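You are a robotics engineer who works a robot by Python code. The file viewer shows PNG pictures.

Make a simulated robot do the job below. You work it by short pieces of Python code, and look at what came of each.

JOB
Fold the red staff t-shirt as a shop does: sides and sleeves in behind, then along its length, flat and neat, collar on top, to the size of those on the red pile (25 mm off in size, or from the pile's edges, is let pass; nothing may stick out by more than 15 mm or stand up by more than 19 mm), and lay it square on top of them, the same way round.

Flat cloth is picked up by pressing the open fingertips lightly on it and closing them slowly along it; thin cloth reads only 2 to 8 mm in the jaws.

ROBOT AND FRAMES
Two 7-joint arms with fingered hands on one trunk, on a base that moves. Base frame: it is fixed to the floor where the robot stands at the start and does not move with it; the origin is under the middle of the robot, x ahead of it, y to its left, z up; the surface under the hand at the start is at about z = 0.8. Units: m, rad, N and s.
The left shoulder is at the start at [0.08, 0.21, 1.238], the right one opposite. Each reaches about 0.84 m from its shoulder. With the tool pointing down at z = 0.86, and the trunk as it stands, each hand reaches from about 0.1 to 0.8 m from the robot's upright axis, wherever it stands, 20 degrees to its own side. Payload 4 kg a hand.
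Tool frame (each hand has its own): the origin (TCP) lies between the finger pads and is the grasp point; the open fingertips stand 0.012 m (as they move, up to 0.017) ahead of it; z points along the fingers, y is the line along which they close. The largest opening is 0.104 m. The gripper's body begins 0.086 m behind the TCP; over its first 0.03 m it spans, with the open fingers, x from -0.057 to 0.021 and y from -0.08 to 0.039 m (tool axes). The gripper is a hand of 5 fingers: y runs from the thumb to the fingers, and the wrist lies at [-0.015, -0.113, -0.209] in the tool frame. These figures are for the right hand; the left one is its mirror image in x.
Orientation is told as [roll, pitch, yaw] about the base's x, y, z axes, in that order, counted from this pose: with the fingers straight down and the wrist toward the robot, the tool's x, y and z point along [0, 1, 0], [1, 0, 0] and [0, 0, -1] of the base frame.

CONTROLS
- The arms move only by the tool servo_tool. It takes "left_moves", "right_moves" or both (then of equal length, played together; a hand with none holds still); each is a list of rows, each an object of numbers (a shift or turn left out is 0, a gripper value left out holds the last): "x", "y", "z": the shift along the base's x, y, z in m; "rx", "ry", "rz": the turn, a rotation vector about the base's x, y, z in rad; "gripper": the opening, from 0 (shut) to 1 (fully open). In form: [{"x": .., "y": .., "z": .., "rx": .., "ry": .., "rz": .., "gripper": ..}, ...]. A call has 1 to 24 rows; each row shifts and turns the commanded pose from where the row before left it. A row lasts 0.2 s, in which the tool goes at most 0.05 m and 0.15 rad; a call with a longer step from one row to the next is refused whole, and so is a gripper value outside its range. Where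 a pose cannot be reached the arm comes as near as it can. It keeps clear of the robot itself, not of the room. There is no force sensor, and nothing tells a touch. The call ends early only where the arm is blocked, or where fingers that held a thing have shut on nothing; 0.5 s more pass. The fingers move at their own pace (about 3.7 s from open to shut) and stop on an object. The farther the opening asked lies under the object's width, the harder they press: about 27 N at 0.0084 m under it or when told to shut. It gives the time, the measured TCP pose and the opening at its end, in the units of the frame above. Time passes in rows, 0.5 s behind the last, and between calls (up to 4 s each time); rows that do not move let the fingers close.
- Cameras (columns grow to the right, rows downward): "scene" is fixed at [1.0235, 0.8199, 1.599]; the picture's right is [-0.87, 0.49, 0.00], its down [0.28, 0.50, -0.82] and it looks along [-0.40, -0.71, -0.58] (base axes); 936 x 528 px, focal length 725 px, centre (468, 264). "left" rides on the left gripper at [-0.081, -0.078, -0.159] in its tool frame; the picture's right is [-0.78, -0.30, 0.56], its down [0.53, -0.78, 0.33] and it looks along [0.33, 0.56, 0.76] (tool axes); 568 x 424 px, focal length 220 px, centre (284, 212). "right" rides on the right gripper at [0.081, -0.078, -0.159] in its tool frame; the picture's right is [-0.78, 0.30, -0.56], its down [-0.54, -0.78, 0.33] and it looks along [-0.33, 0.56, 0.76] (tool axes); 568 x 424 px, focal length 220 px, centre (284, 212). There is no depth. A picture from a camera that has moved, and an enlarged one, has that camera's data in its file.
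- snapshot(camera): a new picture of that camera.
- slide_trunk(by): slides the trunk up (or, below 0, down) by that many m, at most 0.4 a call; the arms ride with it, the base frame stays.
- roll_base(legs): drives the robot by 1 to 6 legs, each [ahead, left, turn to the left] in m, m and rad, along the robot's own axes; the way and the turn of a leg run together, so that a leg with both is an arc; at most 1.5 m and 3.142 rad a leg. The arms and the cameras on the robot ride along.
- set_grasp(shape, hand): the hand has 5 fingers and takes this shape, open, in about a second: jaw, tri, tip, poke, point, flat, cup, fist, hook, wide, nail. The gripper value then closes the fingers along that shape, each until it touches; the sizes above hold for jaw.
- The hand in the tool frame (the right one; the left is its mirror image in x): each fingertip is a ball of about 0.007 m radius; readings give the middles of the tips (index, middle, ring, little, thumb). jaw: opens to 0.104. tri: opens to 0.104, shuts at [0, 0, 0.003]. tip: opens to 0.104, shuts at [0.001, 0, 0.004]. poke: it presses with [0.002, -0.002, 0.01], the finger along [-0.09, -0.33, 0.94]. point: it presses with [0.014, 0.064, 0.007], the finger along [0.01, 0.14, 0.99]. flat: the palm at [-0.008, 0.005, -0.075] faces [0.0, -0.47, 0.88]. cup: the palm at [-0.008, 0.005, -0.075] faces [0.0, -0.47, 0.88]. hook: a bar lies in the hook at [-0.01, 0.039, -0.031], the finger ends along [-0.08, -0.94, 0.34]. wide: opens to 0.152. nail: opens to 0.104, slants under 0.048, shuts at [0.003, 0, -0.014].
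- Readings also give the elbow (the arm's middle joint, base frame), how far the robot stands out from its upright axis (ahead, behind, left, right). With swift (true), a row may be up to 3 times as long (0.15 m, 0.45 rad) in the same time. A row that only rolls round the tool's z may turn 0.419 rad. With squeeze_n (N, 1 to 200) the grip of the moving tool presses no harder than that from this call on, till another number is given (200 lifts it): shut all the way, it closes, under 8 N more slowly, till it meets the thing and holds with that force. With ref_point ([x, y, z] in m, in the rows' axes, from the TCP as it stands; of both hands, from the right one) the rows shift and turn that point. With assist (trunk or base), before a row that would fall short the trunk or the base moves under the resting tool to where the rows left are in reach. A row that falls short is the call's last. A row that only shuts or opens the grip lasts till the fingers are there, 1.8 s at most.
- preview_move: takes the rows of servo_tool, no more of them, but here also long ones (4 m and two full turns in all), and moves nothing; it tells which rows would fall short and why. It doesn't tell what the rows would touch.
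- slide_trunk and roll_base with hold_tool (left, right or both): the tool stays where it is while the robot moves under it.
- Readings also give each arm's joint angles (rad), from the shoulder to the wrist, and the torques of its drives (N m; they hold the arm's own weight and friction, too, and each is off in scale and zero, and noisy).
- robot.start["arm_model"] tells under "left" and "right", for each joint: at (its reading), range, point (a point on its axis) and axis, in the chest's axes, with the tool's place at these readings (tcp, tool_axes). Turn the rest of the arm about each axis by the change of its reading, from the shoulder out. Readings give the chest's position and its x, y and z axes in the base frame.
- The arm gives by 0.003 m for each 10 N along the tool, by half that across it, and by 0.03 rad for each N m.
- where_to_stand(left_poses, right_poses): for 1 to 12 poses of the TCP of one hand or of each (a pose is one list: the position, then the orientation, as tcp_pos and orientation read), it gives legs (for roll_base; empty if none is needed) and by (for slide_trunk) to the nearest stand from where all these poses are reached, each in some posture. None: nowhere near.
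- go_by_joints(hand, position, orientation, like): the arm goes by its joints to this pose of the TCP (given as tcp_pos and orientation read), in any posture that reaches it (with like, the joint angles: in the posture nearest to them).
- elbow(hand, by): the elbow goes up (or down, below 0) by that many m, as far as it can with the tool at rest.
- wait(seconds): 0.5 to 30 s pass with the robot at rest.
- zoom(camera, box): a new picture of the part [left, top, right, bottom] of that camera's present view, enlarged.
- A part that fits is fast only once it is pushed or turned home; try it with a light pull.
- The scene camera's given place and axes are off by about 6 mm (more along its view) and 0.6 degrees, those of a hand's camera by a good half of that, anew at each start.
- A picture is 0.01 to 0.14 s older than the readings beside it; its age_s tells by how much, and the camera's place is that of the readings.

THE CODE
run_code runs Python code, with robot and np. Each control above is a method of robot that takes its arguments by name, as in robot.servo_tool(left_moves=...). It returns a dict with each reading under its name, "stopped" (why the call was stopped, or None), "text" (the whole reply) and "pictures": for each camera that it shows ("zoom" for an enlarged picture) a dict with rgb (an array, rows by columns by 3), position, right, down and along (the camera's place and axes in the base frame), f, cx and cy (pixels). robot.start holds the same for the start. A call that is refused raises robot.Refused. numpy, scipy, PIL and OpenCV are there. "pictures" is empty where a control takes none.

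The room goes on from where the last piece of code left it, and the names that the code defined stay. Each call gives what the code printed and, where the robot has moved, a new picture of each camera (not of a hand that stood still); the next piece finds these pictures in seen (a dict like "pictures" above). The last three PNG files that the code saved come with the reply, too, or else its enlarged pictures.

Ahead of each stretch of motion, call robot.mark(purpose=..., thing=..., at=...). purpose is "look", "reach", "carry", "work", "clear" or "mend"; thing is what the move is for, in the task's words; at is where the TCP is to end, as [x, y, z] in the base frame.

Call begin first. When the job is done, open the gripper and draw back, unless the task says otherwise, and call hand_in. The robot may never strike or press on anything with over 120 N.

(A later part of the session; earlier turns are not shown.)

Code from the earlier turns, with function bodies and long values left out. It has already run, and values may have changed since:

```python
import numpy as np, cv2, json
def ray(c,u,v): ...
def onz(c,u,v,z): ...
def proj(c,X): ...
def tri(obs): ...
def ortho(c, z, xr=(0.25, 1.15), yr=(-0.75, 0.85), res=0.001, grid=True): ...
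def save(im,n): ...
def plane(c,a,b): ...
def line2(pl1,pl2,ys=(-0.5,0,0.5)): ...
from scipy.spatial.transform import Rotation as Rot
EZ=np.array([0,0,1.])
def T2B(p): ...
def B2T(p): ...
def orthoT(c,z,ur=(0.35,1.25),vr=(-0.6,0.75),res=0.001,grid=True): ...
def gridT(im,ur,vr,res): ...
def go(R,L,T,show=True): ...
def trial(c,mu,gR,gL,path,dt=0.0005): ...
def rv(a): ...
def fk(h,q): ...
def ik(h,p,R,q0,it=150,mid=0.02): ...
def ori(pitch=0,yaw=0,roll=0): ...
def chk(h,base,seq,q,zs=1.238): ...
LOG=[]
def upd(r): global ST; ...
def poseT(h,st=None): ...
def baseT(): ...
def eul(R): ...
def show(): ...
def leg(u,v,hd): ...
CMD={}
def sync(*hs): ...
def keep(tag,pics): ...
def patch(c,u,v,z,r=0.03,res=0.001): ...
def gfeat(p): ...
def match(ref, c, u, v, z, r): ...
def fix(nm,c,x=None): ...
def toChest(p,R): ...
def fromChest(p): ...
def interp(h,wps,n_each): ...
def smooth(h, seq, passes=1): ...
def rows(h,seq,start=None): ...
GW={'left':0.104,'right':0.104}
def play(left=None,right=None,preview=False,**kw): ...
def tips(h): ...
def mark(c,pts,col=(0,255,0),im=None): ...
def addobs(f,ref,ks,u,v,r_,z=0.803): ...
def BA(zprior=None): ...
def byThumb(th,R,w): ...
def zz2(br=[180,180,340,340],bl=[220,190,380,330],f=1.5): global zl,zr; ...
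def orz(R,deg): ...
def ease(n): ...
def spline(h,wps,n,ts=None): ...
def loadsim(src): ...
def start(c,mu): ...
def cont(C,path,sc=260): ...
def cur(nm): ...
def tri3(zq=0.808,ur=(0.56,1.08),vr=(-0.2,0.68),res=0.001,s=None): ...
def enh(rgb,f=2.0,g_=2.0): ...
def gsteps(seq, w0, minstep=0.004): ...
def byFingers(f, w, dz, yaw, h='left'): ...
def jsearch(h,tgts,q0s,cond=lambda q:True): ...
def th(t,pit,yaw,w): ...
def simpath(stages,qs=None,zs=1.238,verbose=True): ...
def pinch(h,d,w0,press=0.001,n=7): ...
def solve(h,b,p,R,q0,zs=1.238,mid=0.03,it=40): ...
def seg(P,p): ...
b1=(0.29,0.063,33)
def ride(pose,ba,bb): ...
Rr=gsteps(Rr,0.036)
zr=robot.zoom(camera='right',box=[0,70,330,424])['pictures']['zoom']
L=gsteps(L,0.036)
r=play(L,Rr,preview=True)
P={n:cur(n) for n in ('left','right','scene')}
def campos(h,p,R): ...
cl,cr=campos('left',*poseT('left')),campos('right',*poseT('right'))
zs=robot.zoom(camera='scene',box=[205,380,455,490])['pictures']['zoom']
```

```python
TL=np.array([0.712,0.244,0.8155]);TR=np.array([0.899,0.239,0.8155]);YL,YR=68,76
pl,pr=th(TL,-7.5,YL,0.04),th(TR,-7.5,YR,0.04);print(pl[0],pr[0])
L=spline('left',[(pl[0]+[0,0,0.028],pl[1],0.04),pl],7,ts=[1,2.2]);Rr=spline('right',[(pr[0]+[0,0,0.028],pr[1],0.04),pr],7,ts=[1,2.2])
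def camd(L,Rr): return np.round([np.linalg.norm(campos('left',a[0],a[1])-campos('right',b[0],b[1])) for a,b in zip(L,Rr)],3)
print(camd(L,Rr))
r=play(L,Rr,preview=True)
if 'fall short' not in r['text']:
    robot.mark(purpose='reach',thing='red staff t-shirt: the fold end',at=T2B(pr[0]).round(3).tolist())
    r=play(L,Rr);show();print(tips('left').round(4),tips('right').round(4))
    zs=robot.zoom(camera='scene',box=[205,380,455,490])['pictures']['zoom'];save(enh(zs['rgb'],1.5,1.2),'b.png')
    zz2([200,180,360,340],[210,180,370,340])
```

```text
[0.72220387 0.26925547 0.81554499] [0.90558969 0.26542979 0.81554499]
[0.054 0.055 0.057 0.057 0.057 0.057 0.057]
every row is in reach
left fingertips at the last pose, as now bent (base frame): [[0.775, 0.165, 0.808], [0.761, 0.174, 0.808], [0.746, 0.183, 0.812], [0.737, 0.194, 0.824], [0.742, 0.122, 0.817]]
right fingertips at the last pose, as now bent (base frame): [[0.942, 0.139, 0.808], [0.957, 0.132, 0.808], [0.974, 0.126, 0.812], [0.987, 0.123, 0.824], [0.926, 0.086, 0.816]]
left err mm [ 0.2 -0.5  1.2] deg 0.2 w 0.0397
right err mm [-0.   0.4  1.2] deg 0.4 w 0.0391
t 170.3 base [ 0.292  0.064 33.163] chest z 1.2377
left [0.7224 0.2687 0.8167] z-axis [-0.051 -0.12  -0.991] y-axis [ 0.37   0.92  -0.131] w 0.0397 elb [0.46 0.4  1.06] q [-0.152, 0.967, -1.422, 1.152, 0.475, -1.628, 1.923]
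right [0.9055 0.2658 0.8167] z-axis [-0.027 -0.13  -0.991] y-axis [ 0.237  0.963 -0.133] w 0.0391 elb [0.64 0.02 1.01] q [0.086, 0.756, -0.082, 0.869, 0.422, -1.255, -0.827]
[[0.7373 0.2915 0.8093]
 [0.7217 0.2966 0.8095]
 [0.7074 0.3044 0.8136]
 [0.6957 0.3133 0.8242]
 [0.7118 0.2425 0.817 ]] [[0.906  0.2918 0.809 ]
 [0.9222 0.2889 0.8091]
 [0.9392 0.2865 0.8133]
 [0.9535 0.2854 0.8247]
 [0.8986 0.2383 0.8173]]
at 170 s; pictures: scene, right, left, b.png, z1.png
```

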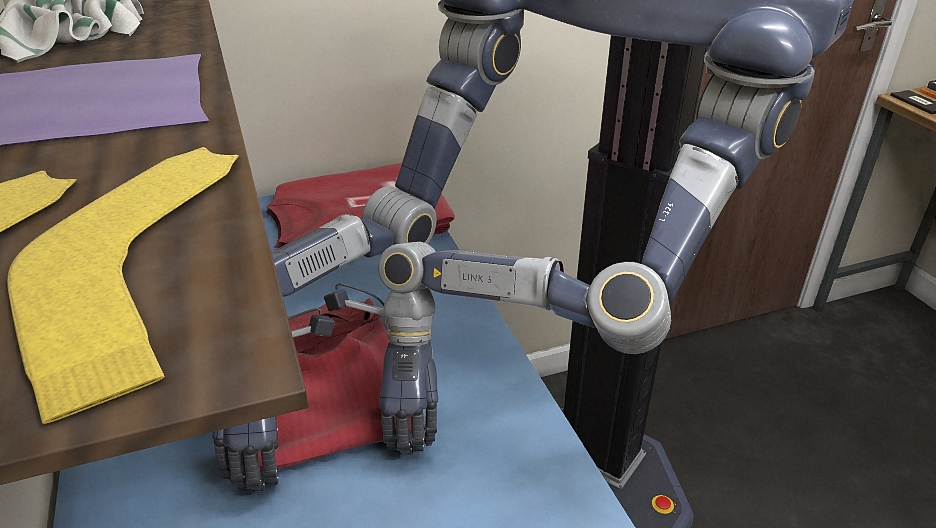

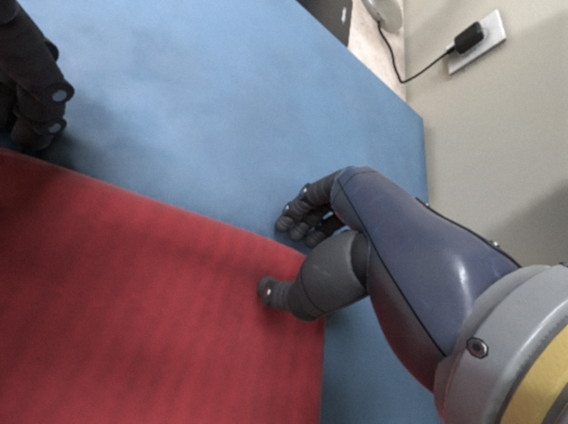

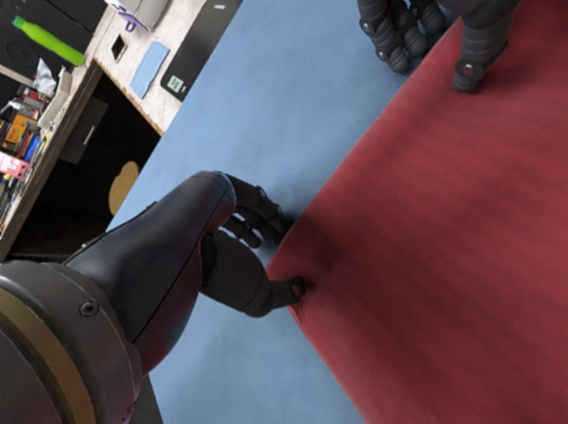

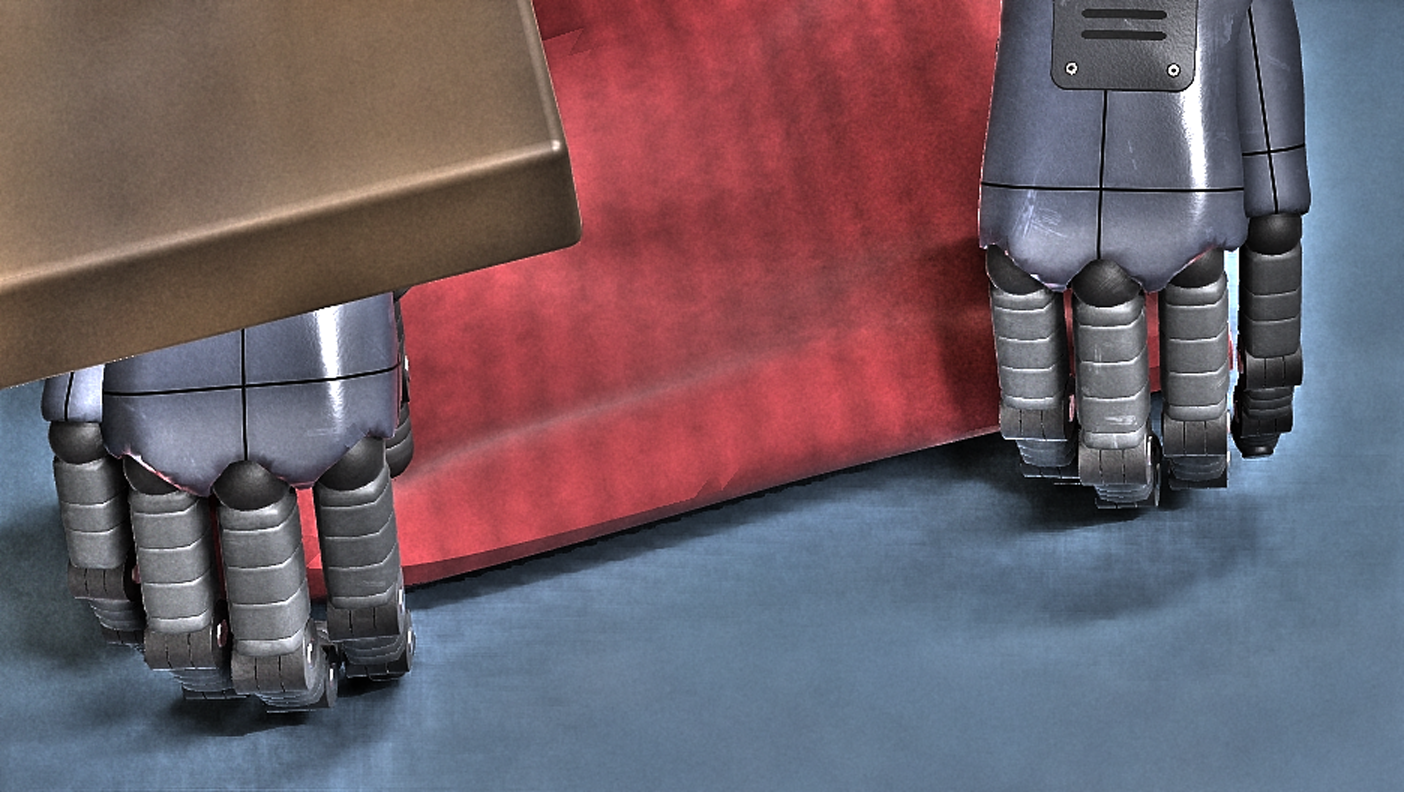

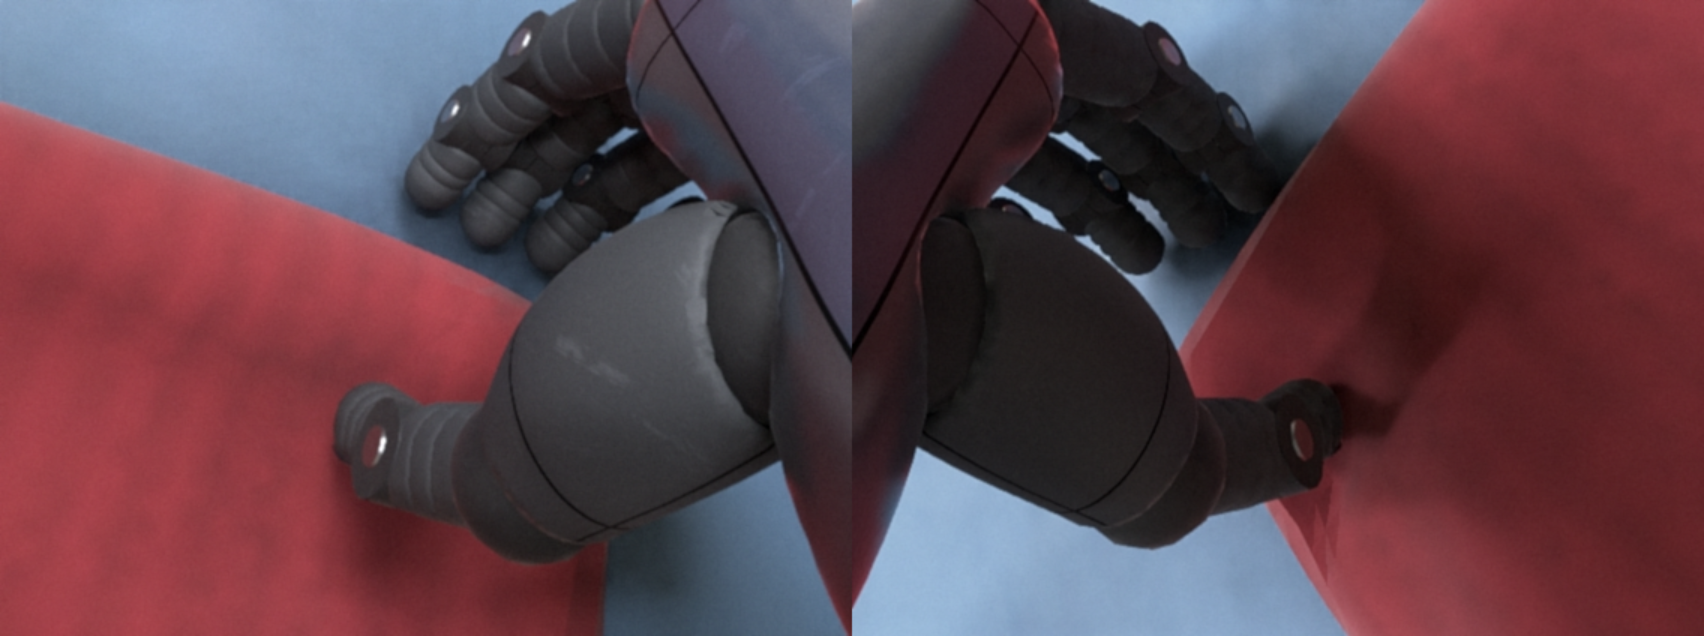

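```python
ws=[0.036,0.032,0.028,0.024,0.020,0.016,0.012]
def clos(T,Y):
    out=[]
    for w in ws:
        pit=-np.degrees(np.arcsin(0.008/(w+0.014)));out.append(th(T,pit,Y,w))
    p,R,_=th(T,pit,Y,0.010)
    return out+[(p,R,0.0)]*5
L=clos(TL,YL);Rr=clos(TR,YR);print(camd(L,Rr))
r=play(L,Rr,preview=True)
if 'fall short' not in r['text']:
    r=play(L,Rr,squeeze_n=14);show();print(tips('left').round(4),tips('right').round(4))
    zs=robot.zoom(camera='scene',box=[205,380,455,490])['pictures']['zoom'];save(enh(zs['rgb'],1.5,1.2),'b.png')
    zz2([200,180,360,340],[210,180,370,340])
```

```text
[0.057 0.057 0.057 0.057 0.057 0.057 0.056 0.057 0.057 0.057 0.057 0.057]
every row is in reach
left fingertips at the last pose, as now bent (base frame): [[0.767, 0.151, 0.804], [0.752, 0.16, 0.804], [0.738, 0.17, 0.807], [0.73, 0.182, 0.818], [0.734, 0.109, 0.822]]
right fingertips at the last pose, as now bent (base frame): [[0.935, 0.123, 0.803], [0.951, 0.117, 0.803], [0.967, 0.112, 0.807], [0.982, 0.111, 0.818], [0.92, 0.073, 0.821]]
left err mm [ 0.2 -0.3  1.7] deg 0.2 w 0.013
right err mm [-1.   1.   1.6] deg 0.2 w 0.0137
t 173.2 base [ 0.292  0.064 33.163] chest z 1.2377
left [0.7169 0.2553 0.8169] z-axis [-0.114 -0.285 -0.952] y-axis [ 0.354  0.883 -0.307] w 0.013 elb [0.45 0.41 1.06] q [-0.113, 0.949, -1.335, 1.15, 0.59, -1.59, 1.831]
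right [0.901  0.2522 0.8168] z-axis [-0.075 -0.298 -0.952] y-axis [ 0.227  0.924 -0.307] w 0.0137 elb [0.66 0.03 1.02] q [0.065, 0.84, -0.134, 0.77, 0.325, -1.354, -0.745]
[[0.7272 0.2641 0.8099]
 [0.711  0.2705 0.8098]
 [0.6943 0.2733 0.8129]
 [0.6818 0.2834 0.8245]
 [0.7166 0.2481 0.8184]] [[0.8976 0.2639 0.8097]
 [0.9147 0.2605 0.81  ]
 [0.9305 0.2549 0.8142]
 [0.9462 0.2554 0.8246]
 [0.8982 0.2459 0.8175]]
at 173 s; pictures: scene, right, left, b.png, z1.png
```

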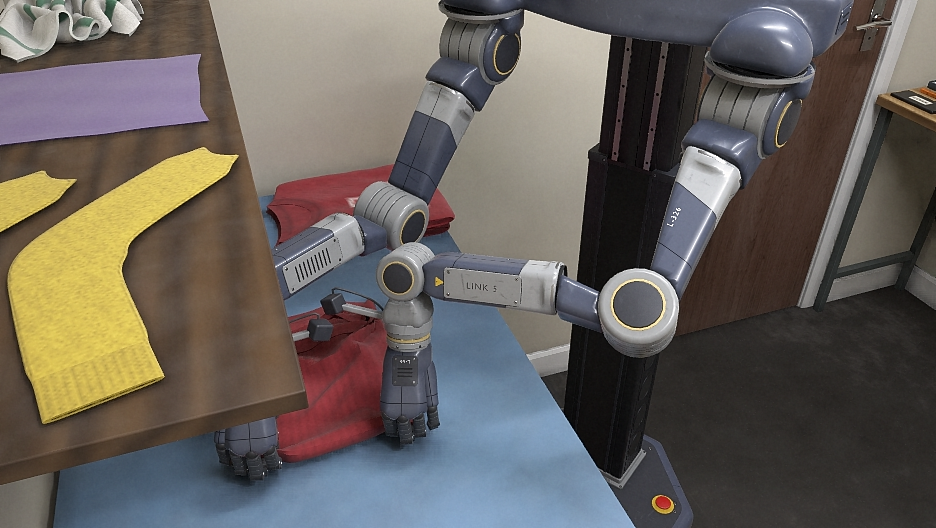

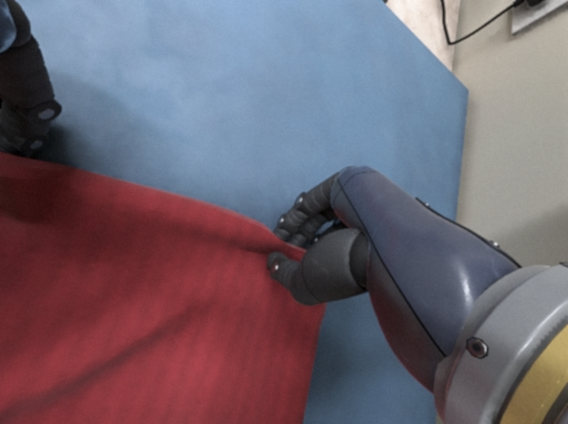

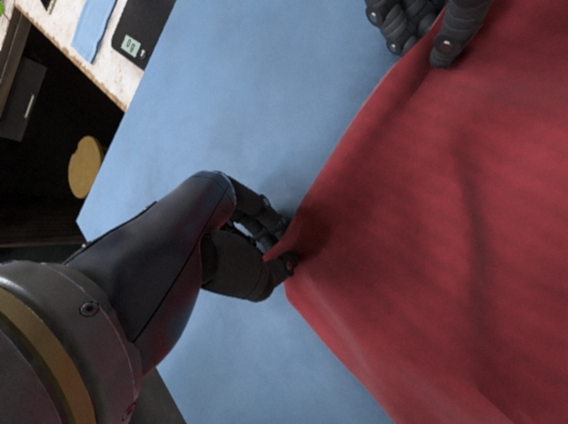

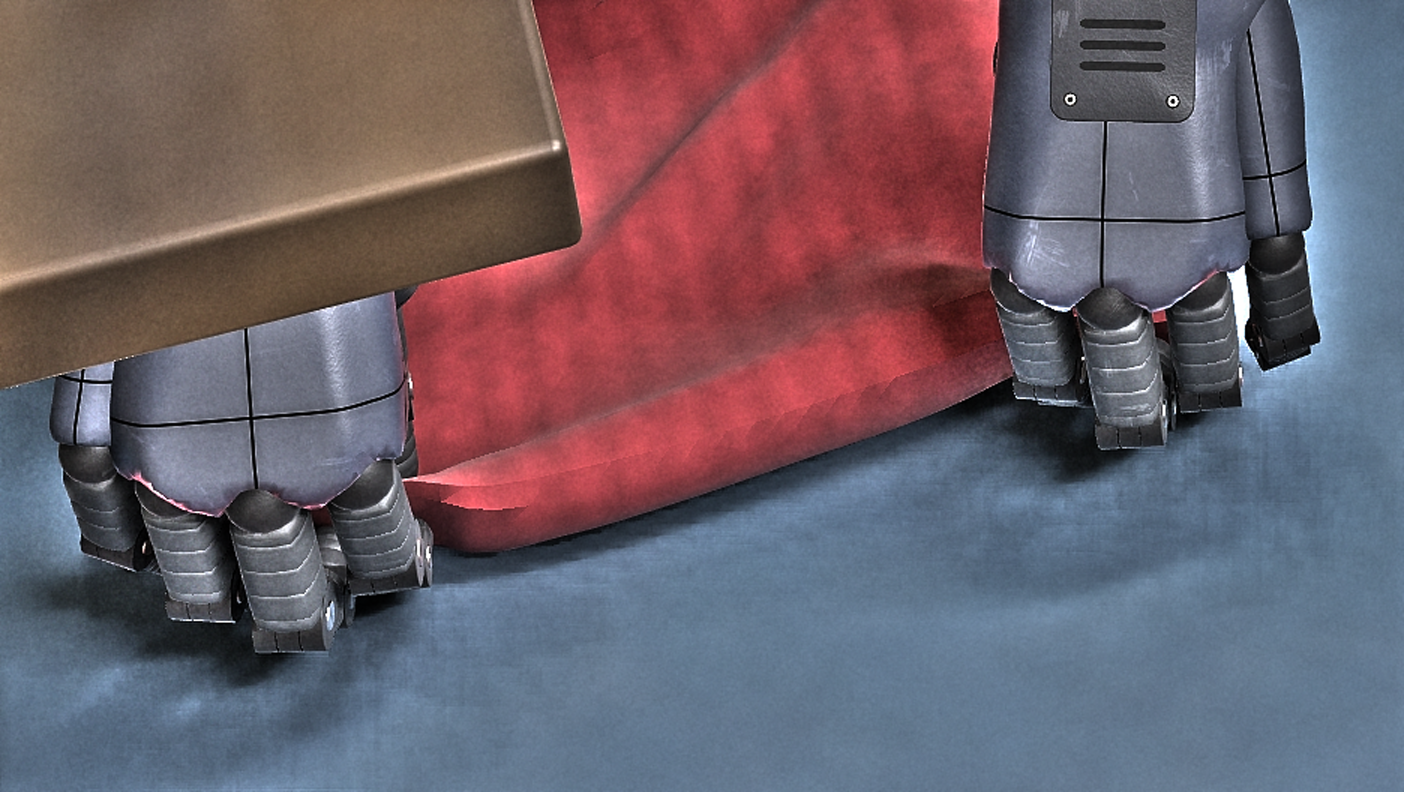

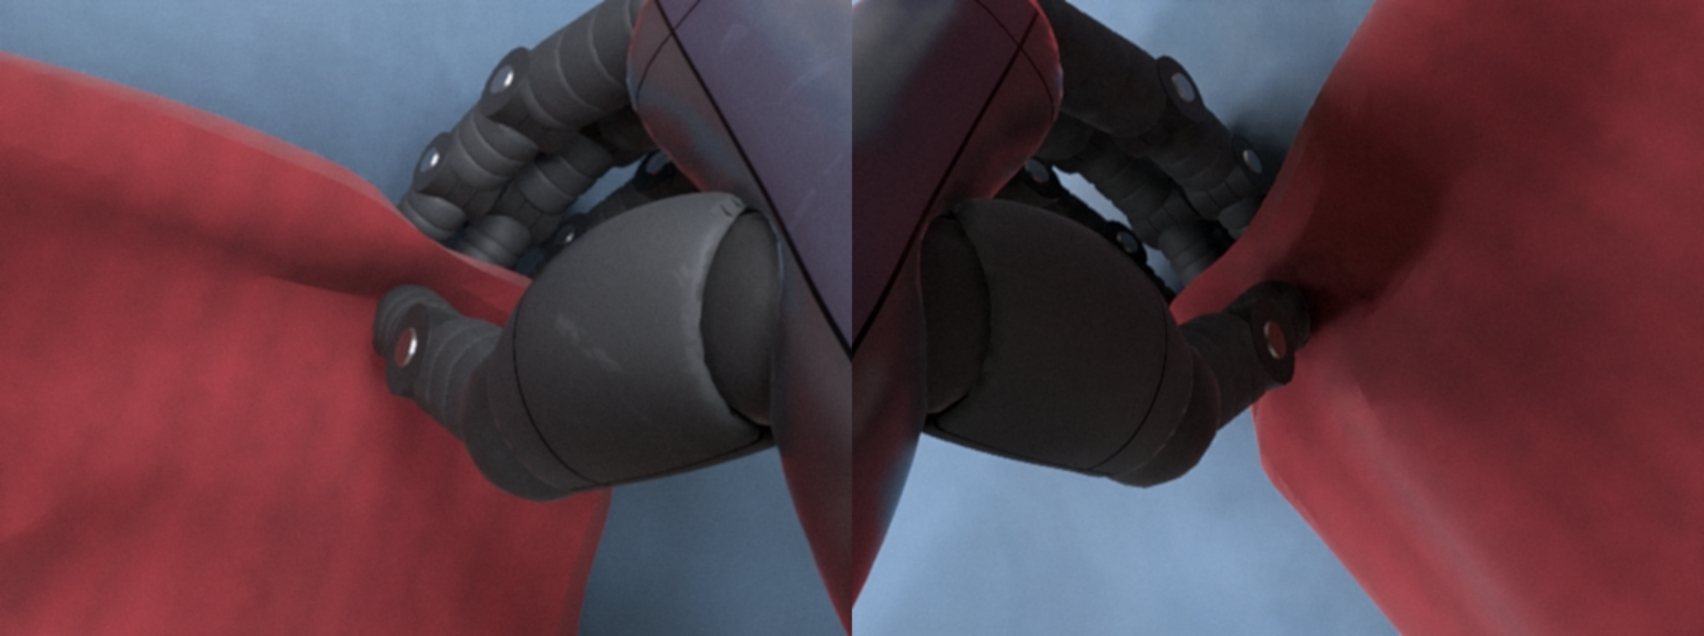

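```python
pl0,pr0=CMD['left'][0],CMD['right'][0];d0=pl0-pr0;DS=np.linalg.norm(d0[:2]);psi0=np.degrees(np.arctan2(d0[1],d0[0]))-90;c0=(pl0+pr0)/2;pit0=-17.9
print(c0,DS,psi0,eul(CMD['left'][1]),eul(CMD['right'][1]))
OY=[YL-psi0,YR-psi0]
def pair(c,psi,pl,pr=None,oy=None,ds=None):
    oy=oy or OY;ds=ds or DS;pr=pl if pr is None else pr;d=rv(EZ*np.radians(psi))@np.array([0,ds/2,0]);c=np.array(c,float)
    return (c+d,ori(pl,psi+oy[0]),0.0),(c-d,ori(pr,psi+oy[1]),0.0)
def pairpath(K,n,ts=None,t=None):
    from scipy.interpolate import PchipInterpolator
    K=np.array(K,float);T=np.linspace(0,1,len(K)) if ts is None else np.r_[0,np.array(ts,float)/ts[-1]]
    X=PchipInterpolator(T,K)(np.clip(ease(n),0,1) if t is None else t)
    o=[pair(x[:3],x[3],x[4],x[5],list(x[6:8]) if len(x)>6 else None) for x in X];return [a for a,b in o],[b for a,b in o]
SPH=[((-0.015,-0.113,-0.209),0.065),((-0.015,-0.06,-0.155),0.05),((-0.015,-0.02,-0.1),0.05),((-0.02,0.03,-0.065),0.042),((-0.015,0.015,-0.015),0.035),((0.081,-0.078,-0.165),0.022)]
def sph(h,p,R): return [(np.array(p)+R@(np.array(c)*([-1,1,1] if h=='left' else 1)),r) for c,r in SPH]
def shelfd(h,p,R):
    return min(np.linalg.norm(c-np.clip(c,[0.858,-0.6,1.235],[1.3,0.61,1.27]))-r for c,r in sph(h,p,R))
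def handd(a,b): return min(np.linalg.norm(c-e)-r-s for c,r in sph('left',a[0],a[1]) for e,s in sph('right',b[0],b[1]))
K=[[*c0,psi0,pit0,pit0],[0.807,0.262,0.87,psi0-1,-8,-8],[0.785,0.29,0.97,77,14,17],[0.74,0.335,1.09,61,38,40],[0.70,0.375,1.215,48,55,55]]
L,Rr=pairpath(K,24,ts=[0.8,1.8,2.8,3.8])
print(camd(L,Rr));print(np.round([shelfd('right',p,R) for p,R,w in Rr],3));print(np.round([handd(a,b) for a,b in zip(L,Rr)],3))
r=play(L,Rr,preview=True)
b=baseT();q=simpath([(b,L[i][:2],Rr[i][:2]) for i in (7,11,15,23)])
```

```text
[0.80936117 0.25338346 0.81523304] 0.18539171001465307 88.62149228080077 [0.0, 0.31276672194154487, 1.021017612416683] [0.0, 0.3127667219415451, 1.160643952576229]
[0.057 0.057 0.058 0.058 0.058 0.058 0.058 0.057 0.057 0.056 0.056 0.057
 0.059 0.06  0.062 0.063 0.064 0.065 0.065 0.066 0.066 0.066 0.067 0.067]
[0.117 0.111 0.105 0.098 0.089 0.08  0.07  0.061 0.052 0.045 0.042 0.043
 0.052 0.067 0.07  0.05  0.036 0.029 0.029 0.035 0.041 0.041 0.044 0.048]
[0.013 0.013 0.013 0.014 0.014 0.014 0.014 0.013 0.012 0.012 0.012 0.013
 0.015 0.016 0.018 0.019 0.02  0.021 0.022 0.022 0.022 0.023 0.023 0.023]
every row is in reach
left fingertips at the last pose, as now bent (base frame): [[0.707, 0.324, 1.224], [0.701, 0.34, 1.224], [0.692, 0.355, 1.222], [0.677, 0.366, 1.23], [0.692, 0.323, 1.209]]
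right fingertips at the last pose, as now bent (base frame): [[0.816, 0.191, 1.223], [0.823, 0.176, 1.224], [0.827, 0.159, 1.223], [0.825, 0.141, 1.231], [0.806, 0.181, 1.209]]
l [0.71 0.28 0.9 ] e 0.000 [-0.18  0.86 -1.1   1.37  0.15 -1.89  1.68] elb [0.44 0.39 1.04] wr [0.65 0.19 1.11] d 0.439
r [0.9  0.26 0.9 ] e 0.000 [ 0.25  0.73 -0.31  1.16  0.58 -1.37 -0.64] elb [ 0.65 -0.01  1.  ] wr [0.88 0.15 1.11] d 0.479
   arms apart 0.168
l [0.69 0.32 0.98] e 0.000 [-0.44  0.53 -0.54  1.71 -0.66 -1.84  1.05] elb [0.38 0.31 0.97] wr [0.58 0.19 1.15] d 0.364
r [0.87 0.27 0.98] e 0.000 [ 0.46  0.56 -0.49  1.61  0.65 -1.17 -0.37] elb [ 0.62 -0.06  0.97] wr [0.8  0.11 1.14] d 0.387
   arms apart 0.185
l [0.66 0.37 1.08] e 0.000 [-0.66  0.29 -0.1   2.12 -0.85 -1.41  0.59] elb [0.31 0.28 0.95] wr [0.49 0.24 1.18] d 0.260
r [0.83 0.29 1.08] e 0.000 [ 0.37  0.4  -0.54  1.98  0.24 -1.01  0.03] elb [ 0.57 -0.06  0.96] wr [0.7  0.11 1.17] d 0.295
   arms apart 0.184
l [0.63 0.44 1.22] e 0.000 [-0.37  0.39  0.13  2.4  -0.16 -1.18  0.01] elb [0.34 0.3  0.95] wr [0.41 0.34 1.24] d 0.180
r [0.77 0.31 1.22] e 0.000 [-0.13  0.58 -0.48  2.12 -0.53 -1.23  0.46] elb [0.59 0.02 0.98] wr [0.58 0.16 1.24] d 0.257
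   arms apart 0.183
at 173 s; pictures: scene
```

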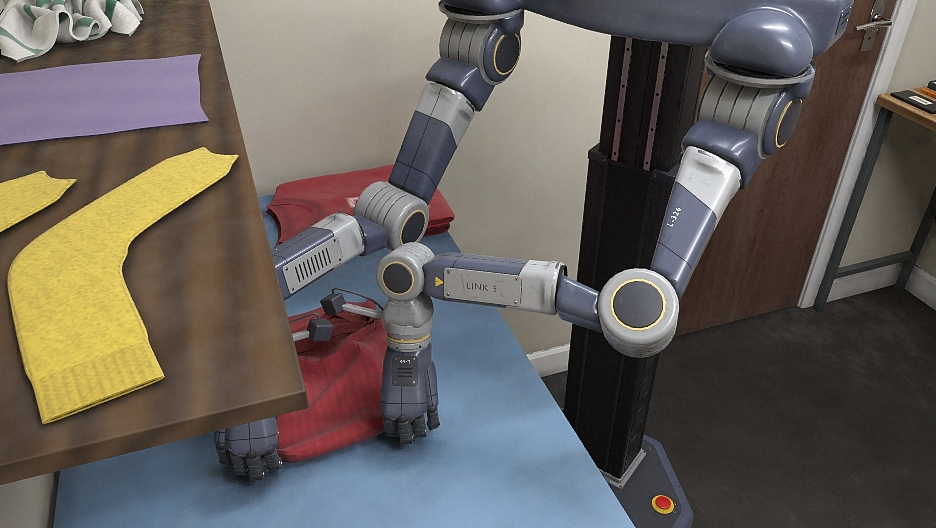

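```python
K=[[*c0,psi0,pit0,pit0],[0.807,0.263,0.87,psi0-1,-8,-8],[0.785,0.297,0.97,77,14,17],[0.737,0.352,1.09,62,38,40],[0.695,0.405,1.215,50,55,55]]
L,Rr=pairpath(K,24,ts=[0.8,1.8,2.8,3.8])
print(camd(L,Rr).min(),min(shelfd('right',p,R) for p,R,w in Rr))
r=play(L,Rr,preview=True)
if 'fall short' not in r['text']:
    robot.mark(purpose='carry',thing='folded red staff t-shirt: lift it by the fold',at=T2B(Rr[-1][0]).round(3).tolist())
    r=play(L,Rr);show()
    P={n:cur(n) for n in ('left','right','scene')};keep('hanging',P)
```

```text
0.056 0.030292357377061117
every row is in reach
left fingertips at the last pose, as now bent (base frame): [[0.704, 0.353, 1.224], [0.698, 0.368, 1.224], [0.688, 0.383, 1.222], [0.673, 0.394, 1.23], [0.69, 0.352, 1.209]]
right fingertips at the last pose, as now bent (base frame): [[0.817, 0.224, 1.223], [0.826, 0.209, 1.224], [0.83, 0.192, 1.223], [0.829, 0.174, 1.231], [0.809, 0.213, 1.209]]
left err mm [-0.1 -0.7  0.7] deg 0.3 w 0.0107
right err mm [-0.8  0.5 -0.5] deg 0.2 w 0.011
t 179.4 base [ 0.292  0.064 33.163] chest z 1.2389
left [0.6239 0.4639 1.2157] z-axis [ 0.712  0.406 -0.574] y-axis [0.499 0.282 0.819] w 0.0107 elb [0.21 0.58 1.28] q [1.042, 1.712, -1.597, 2.4, 0.002, -1.299, 1.705]
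right [0.7652 0.3459 1.2145] z-axis [ 0.654  0.496 -0.572] y-axis [0.454 0.348 0.82 ] w 0.011 elb [0.54 0.06 0.98] q [-0.497, 0.562, -0.103, 2.044, -0.585, -1.098, 0.332]
at 180 s; pictures: scene, right, left
```

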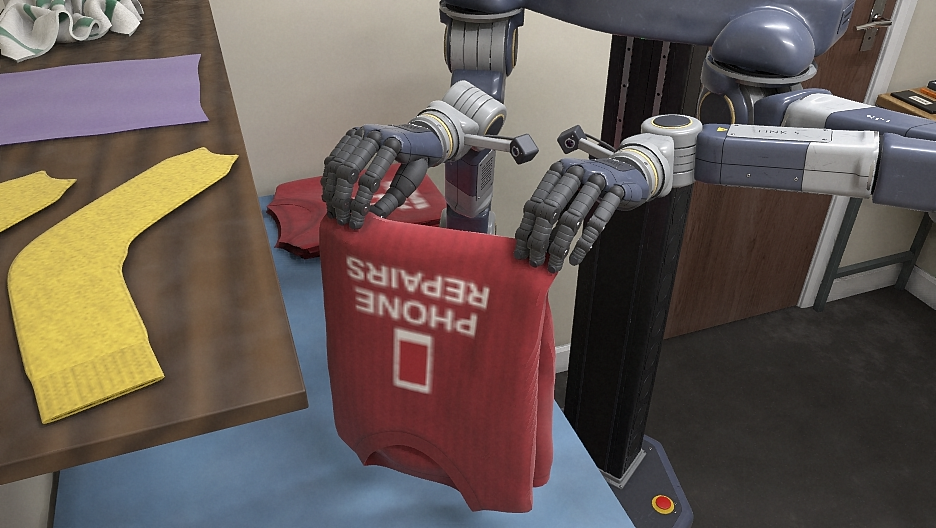

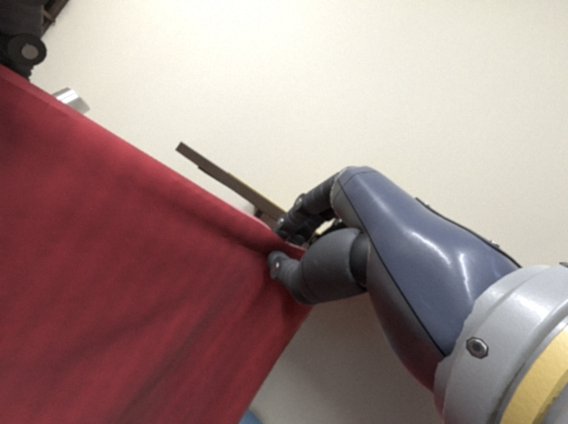

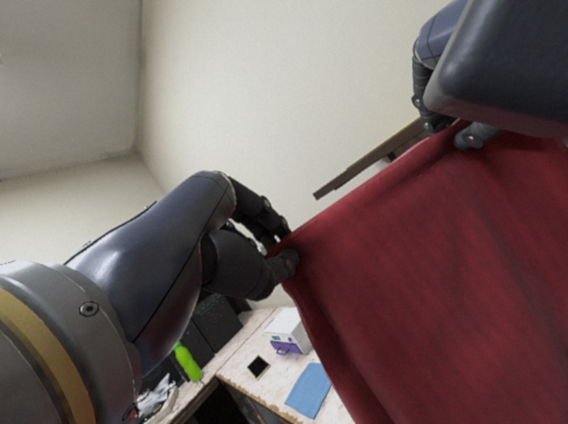

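```python
zs=robot.zoom(camera='scene',box=[300,200,580,525])['pictures']['zoom'];save(enh(zs['rgb'],1.8,1.2),'a.png')
zs2=robot.zoom(camera='scene',box=[440,400,580,525])['pictures']['zoom'];save(enh(zs2['rgb'],1.6,1.5),'b.png')
C={n:fix(n,P[n]) for n in P}
cc=(poseT('left')[0]+poseT('right')[0])/2;psi=np.radians(50);nrm=np.array([np.cos(psi),np.sin(psi),0]);lat=np.array([-np.sin(psi),np.cos(psi),0])
for n in ('left','right'):
    print(n,[np.round(proj(C[n],T2B(cc+lat*l+[0,0,-0.31])),0) for l in (-0.13,0,0.11)])
def orthoV(c,o,lat,lr=(-0.2,0.2),zr=(-0.42,0.05),res=0.0007):
    ls=np.arange(lr[0],lr[1],res);zs_=np.arange(zr[1],zr[0],-res);Lg,Z=np.meshgrid(ls,zs_)
    W=T2B(o+Lg[...,None]*lat+Z[...,None]*EZ);uv=proj(c,W).astype(np.float32)-0.5
    im=cv2.remap(np.ascontiguousarray(c['rgb']),uv[...,0],uv[...,1],cv2.INTER_CUBIC);im[(W-c['position'])@c['along']<=0]=0
    for l in np.arange(-0.2,0.21,0.05):
        x=int((l-lr[0])/res);cv2.line(im,(x,0),(x,im.shape[0]),(120,120,120),1);cv2.putText(im,'%.2f'%l,(x,12),0,0.4,(255,255,0))
    for z in np.arange(-0.4,0.01,0.05):
        y=int((zr[1]-z)/res);cv2.line(im,(0,y),(im.shape[1],y),(120,120,120),1);cv2.putText(im,'%.2f'%z,(0,y),0,0.4,(255,255,0))
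    return im
save(np.concatenate([orthoV(C['scene'],cc+nrm*0.025,lat),orthoV(C['left'],cc,lat),orthoV(C['right'],cc,lat)],1),'o.png')
```

```text
left [array([705., 410.]), array([582., 499.]), array([476., 575.])]
right [array([112., 558.]), array([-139.,  638.]), array([-753.,  833.])]
at 180 s; pictures: a.png, b.png, o.png
```

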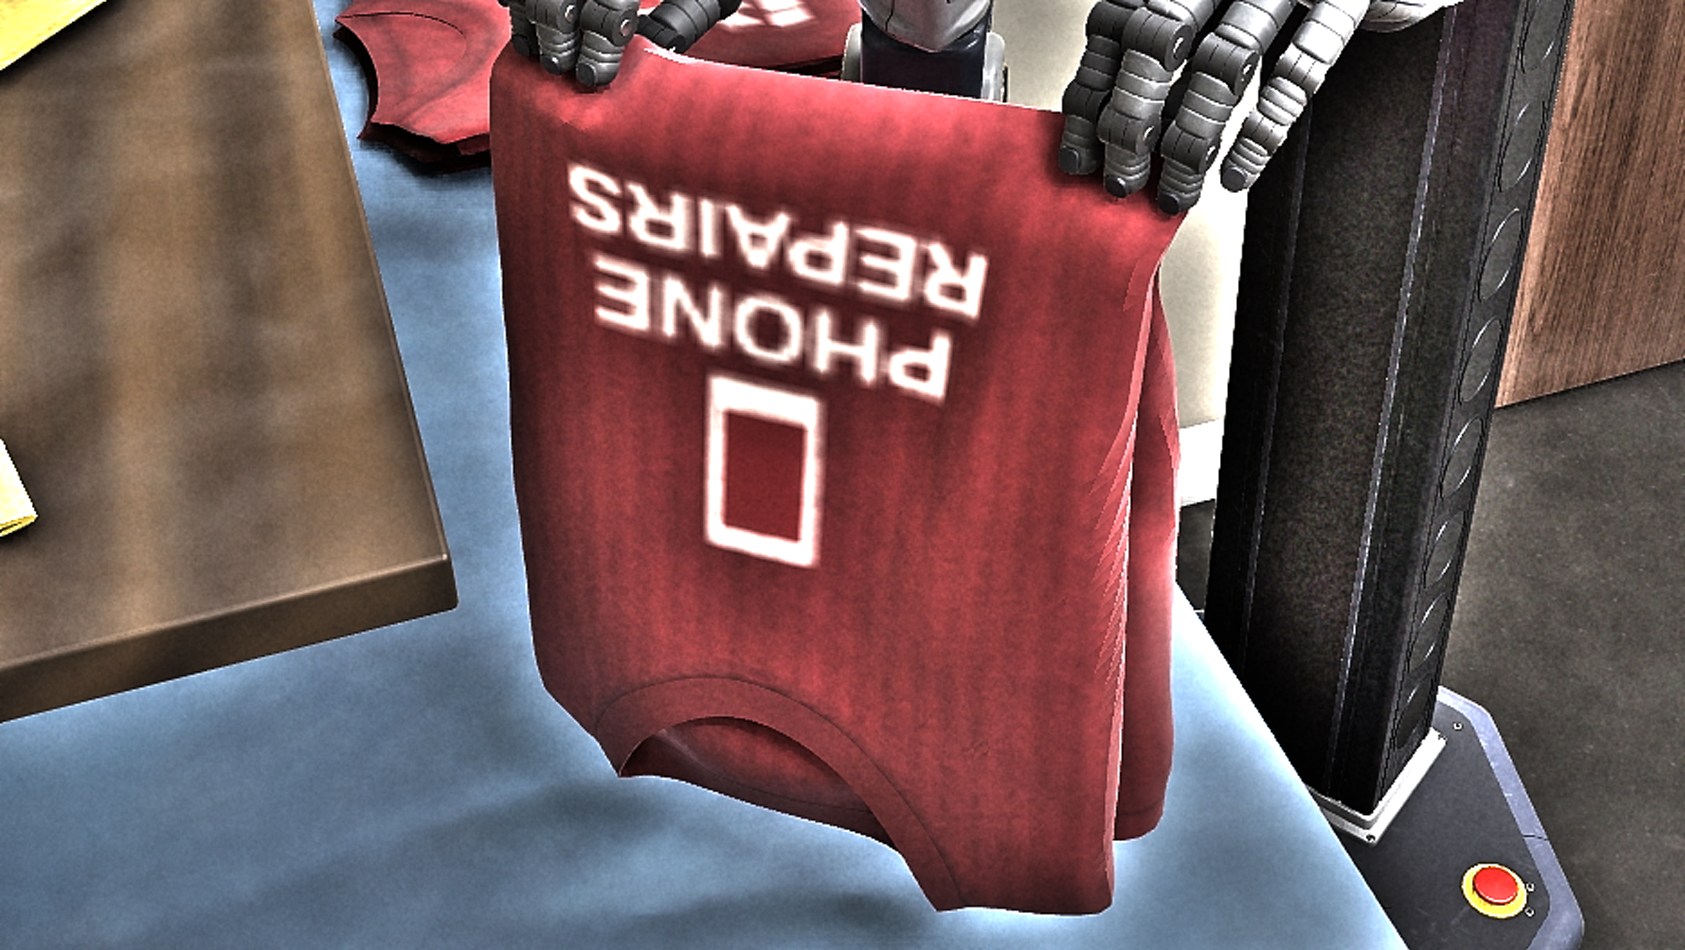

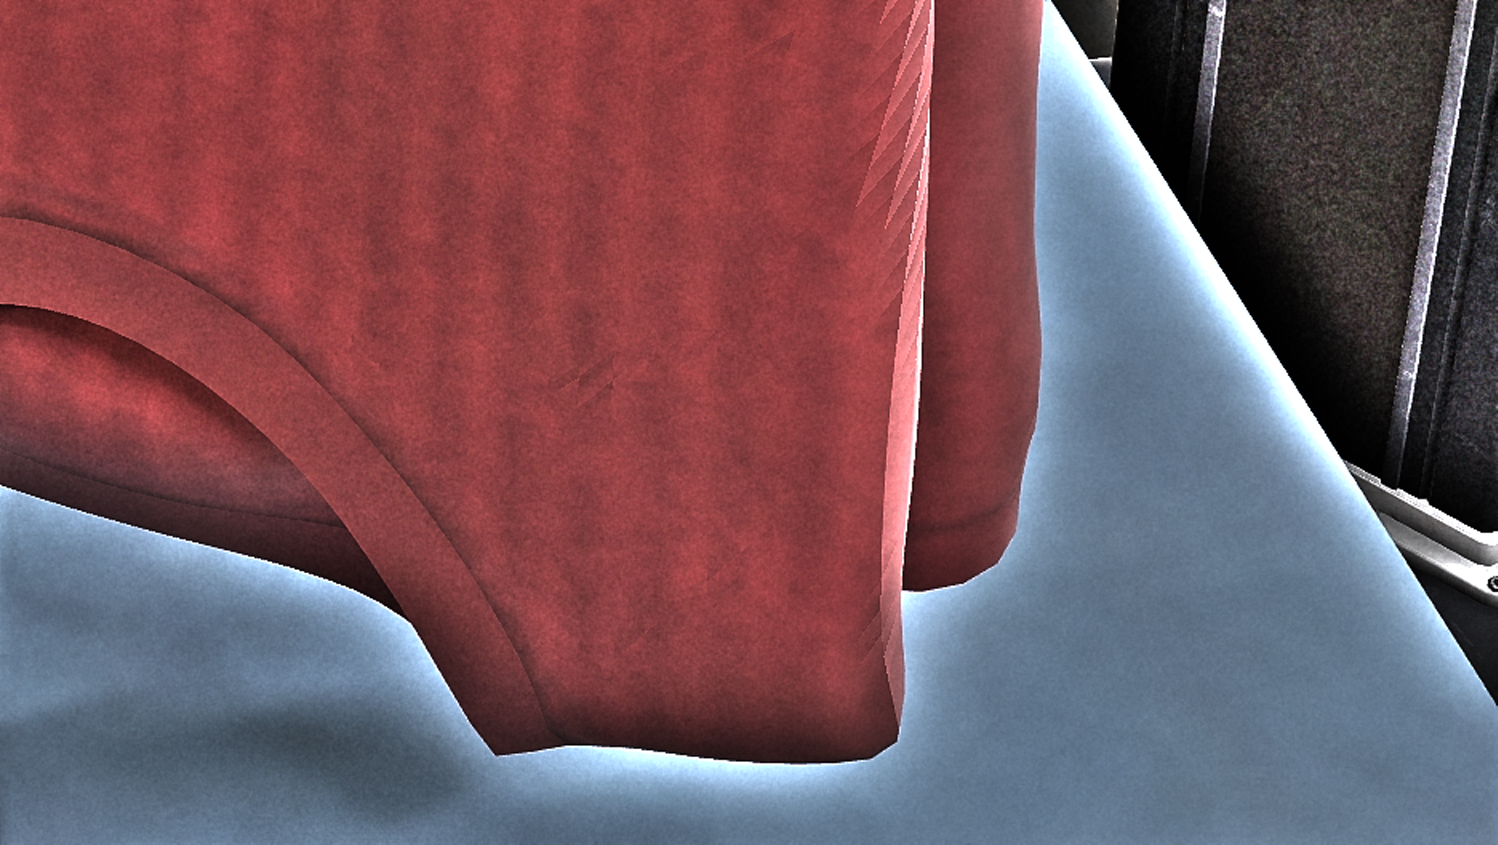

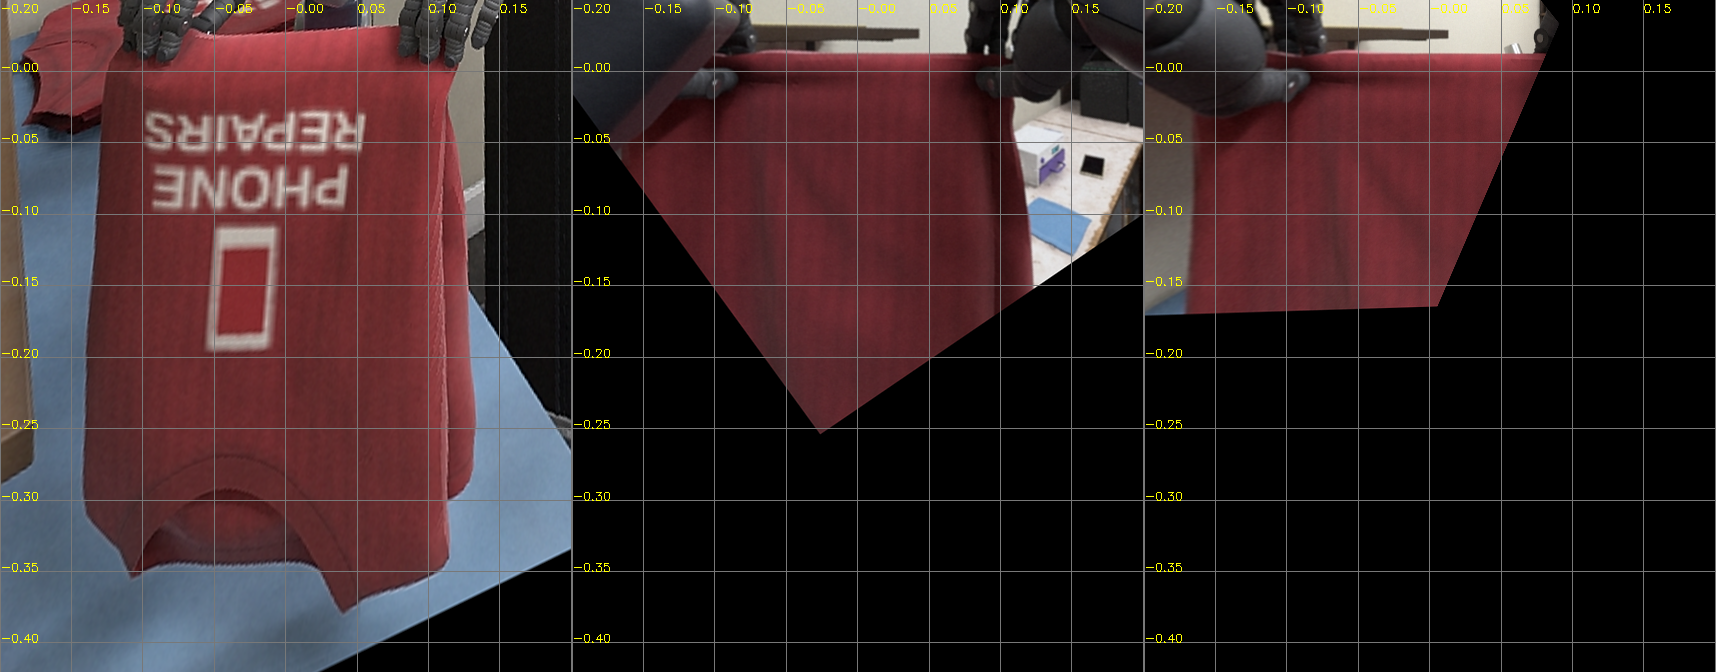

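```python
ZS_hang=dict(zs);ZS_hang2=dict(zs2);HANG=(poseT('left'),poseT('right'))
print([(t,list(p)) for t,s,p in LOG][-40:])
pt=[p for t,s,p in LOG if t=='turned'][-1]
a=orthoT(fix('left',pt['left']),0.834,(0.42,0.9),(-0.56,-0.16),0.0008)
b_=orthoT(fix('scene',robot.start['pictures']['scene']),0.834,(0.42,0.9),(-0.56,-0.16),0.0008)
save(np.concatenate([a,b_],1),'o.png')
bn=np.array(baseT())
for b3 in [(0.0,-0.08,-17),(0.03,-0.08,-17),(0.03,-0.05,-22)]:
    K=[[0.66,-0.29,1.22,0,60,60,-22,-18],[0.825,-0.3485,1.19,0,63,63,-22,-18],[0.82,-0.3485,1.15,0,63,63,-22,-18],[0.70,-0.3485,1.09,0,63,63,-22,-18],[0.6,-0.3485,1.0,0,63,63,-22,-18],[0.53,-0.3485,0.92,0,66,66,-22,-18],[0.483,-0.3485,0.86,0,70,70,-22,-18],[0.43,-0.335,0.86,0,70,70,-22,-18]]
    L,Rr=pairpath(K,0,t=np.linspace(0,1,15))
    Lq=[(*ride(x[:2],b3,bn),0.0) for x in L];Rq=[(*ride(x[:2],b3,bn),0.0) for x in Rr]
    print(b3);r=robot.preview_move(left_moves=rows('left',Lq),right_moves=rows('right',Rq));print(r['text'].split('left fingertips')[0])
print(camd(L,Rr),np.round([shelfd('right',p,R) for p,R,w in Rr],3),np.round([min(c[1]-r for c,r in sph('right',p,R)) for p,R,w in Rr],3))
```

```text
[('start', ['scene', 'right', 'left']), ('stand1', ['scene', 'right', 'left']), ('pre1', ['scene', 'right', 'left']), ('flipped', ['scene', 'right', 'left']), ('fold1a', ['scene', 'right', 'left']), ('fold1', ['scene', 'right', 'left']), ('hemview', ['scene', 'right', 'left']), ('stroke1', ['scene', 'right', 'left']), ('pre2', ['scene', 'right', 'left']), ('pre2b', ['scene', 'right', 'left']), ('strip', ['scene', 'right', 'left']), ('hem3', ['scene', 'right', 'left']), ('len1', ['scene', 'right', 'left']), ('hem released', []), ('turned', ['right', 'left']), ('prepinch', []), ('prepinch', ['left', 'right', 'scene']), ('hanging',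 ['left', 'right', 'scene'])]
(0.0, -0.08, -17)
every row is in reach

(0.03, -0.08, -17)
every row is in reach

(0.03, -0.05, -22)
every row is in reach

[0.068 0.068 0.068 0.068 0.068 0.068 0.068 0.068 0.068 0.068 0.068 0.068
 0.068 0.068 0.068] [0.173 0.06  0.015 0.027 0.046 0.098 0.175 0.244 0.309 0.366 0.415 0.46
 0.492 0.511 0.532] [-0.431 -0.471 -0.489 -0.489 -0.489 -0.489 -0.489 -0.489 -0.489 -0.488
 -0.488 -0.488 -0.488 -0.483 -0.474]
at 180 s; pictures: scene, o.png
```

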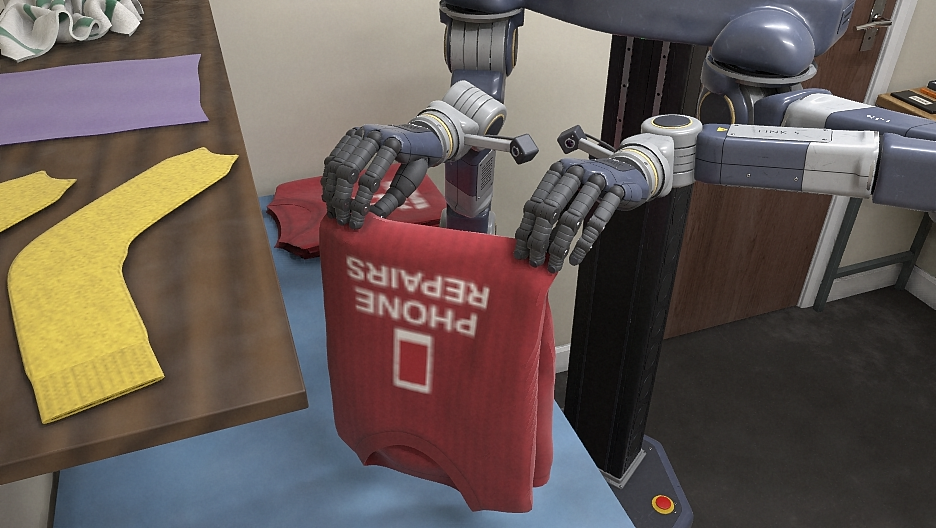

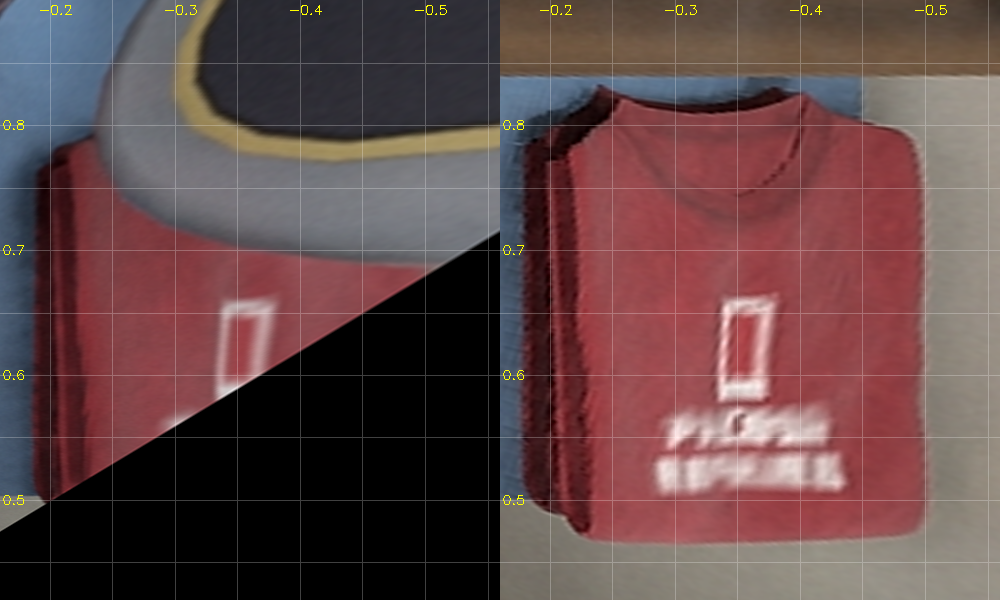

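```python
b3=(0.02,-0.07,-19)
lg=leg(*b3);print(lg)
# path of the right hand on the arc
b=np.array(baseT());pos=b[:2].copy();hd=np.radians(b[2]);mx=[]
for k in range(20):
    hd+=lg[2]/40;pos+=(rv(EZ*hd)@np.array([lg[0],lg[1],0])/20)[:2];hd+=lg[2]/40
    p,R=ride(poseT('right'),b,(*pos,np.degrees(hd)));mx.append((round(p[0],2),round(p[1],2),round(shelfd('right',p,R),3)))
print(mx[::3],pos,np.degrees(hd))
robot.mark(purpose='carry',thing='folded red staff t-shirt: to the red pile',at=T2B(p).round(3).tolist())
r=upd(robot.roll_base(legs=[lg]));sync();show()
P={n:cur(n) for n in ('left','right','scene')};keep('at pile',P)
```

```text
[-0.29631158562512805, -0.10302708613928695, -0.9104188368183839]
[(np.float64(0.77), np.float64(0.31), np.float64(0.05)), (np.float64(0.77), np.float64(0.21), np.float64(0.054)), (np.float64(0.75), np.float64(0.11), np.float64(0.072)), (np.float64(0.72), np.float64(0.01), np.float64(0.103)), (np.float64(0.68), np.float64(-0.08), np.float64(0.148)), (np.float64(0.62), np.float64(-0.17), np.float64(0.205)), (np.float64(0.56), np.float64(-0.25), np.float64(0.272))] [ 0.01997654 -0.07001157] -18.999999999999993
t 183.1 base [  0.031  -0.071 -18.69 ] chest z 1.2394
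left [ 0.5462 -0.084   1.2156] z-axis [ 0.76  -0.306 -0.574] y-axis [ 0.531 -0.218  0.819] w 0.0105 elb [0.38 0.31 1.26] q [1.04, 1.655, -1.585, 2.395, -0.01, -1.299, 1.653]
right [ 0.5403 -0.2685  1.2149] z-axis [ 0.794 -0.206 -0.572] y-axis [ 0.554 -0.142  0.82 ] w 0.0102 elb [ 0.18 -0.27  0.98] q [-0.496, 0.56, -0.103, 2.042, -0.581, -1.093, 0.333]
at 184 s; pictures: scene, right, left
```

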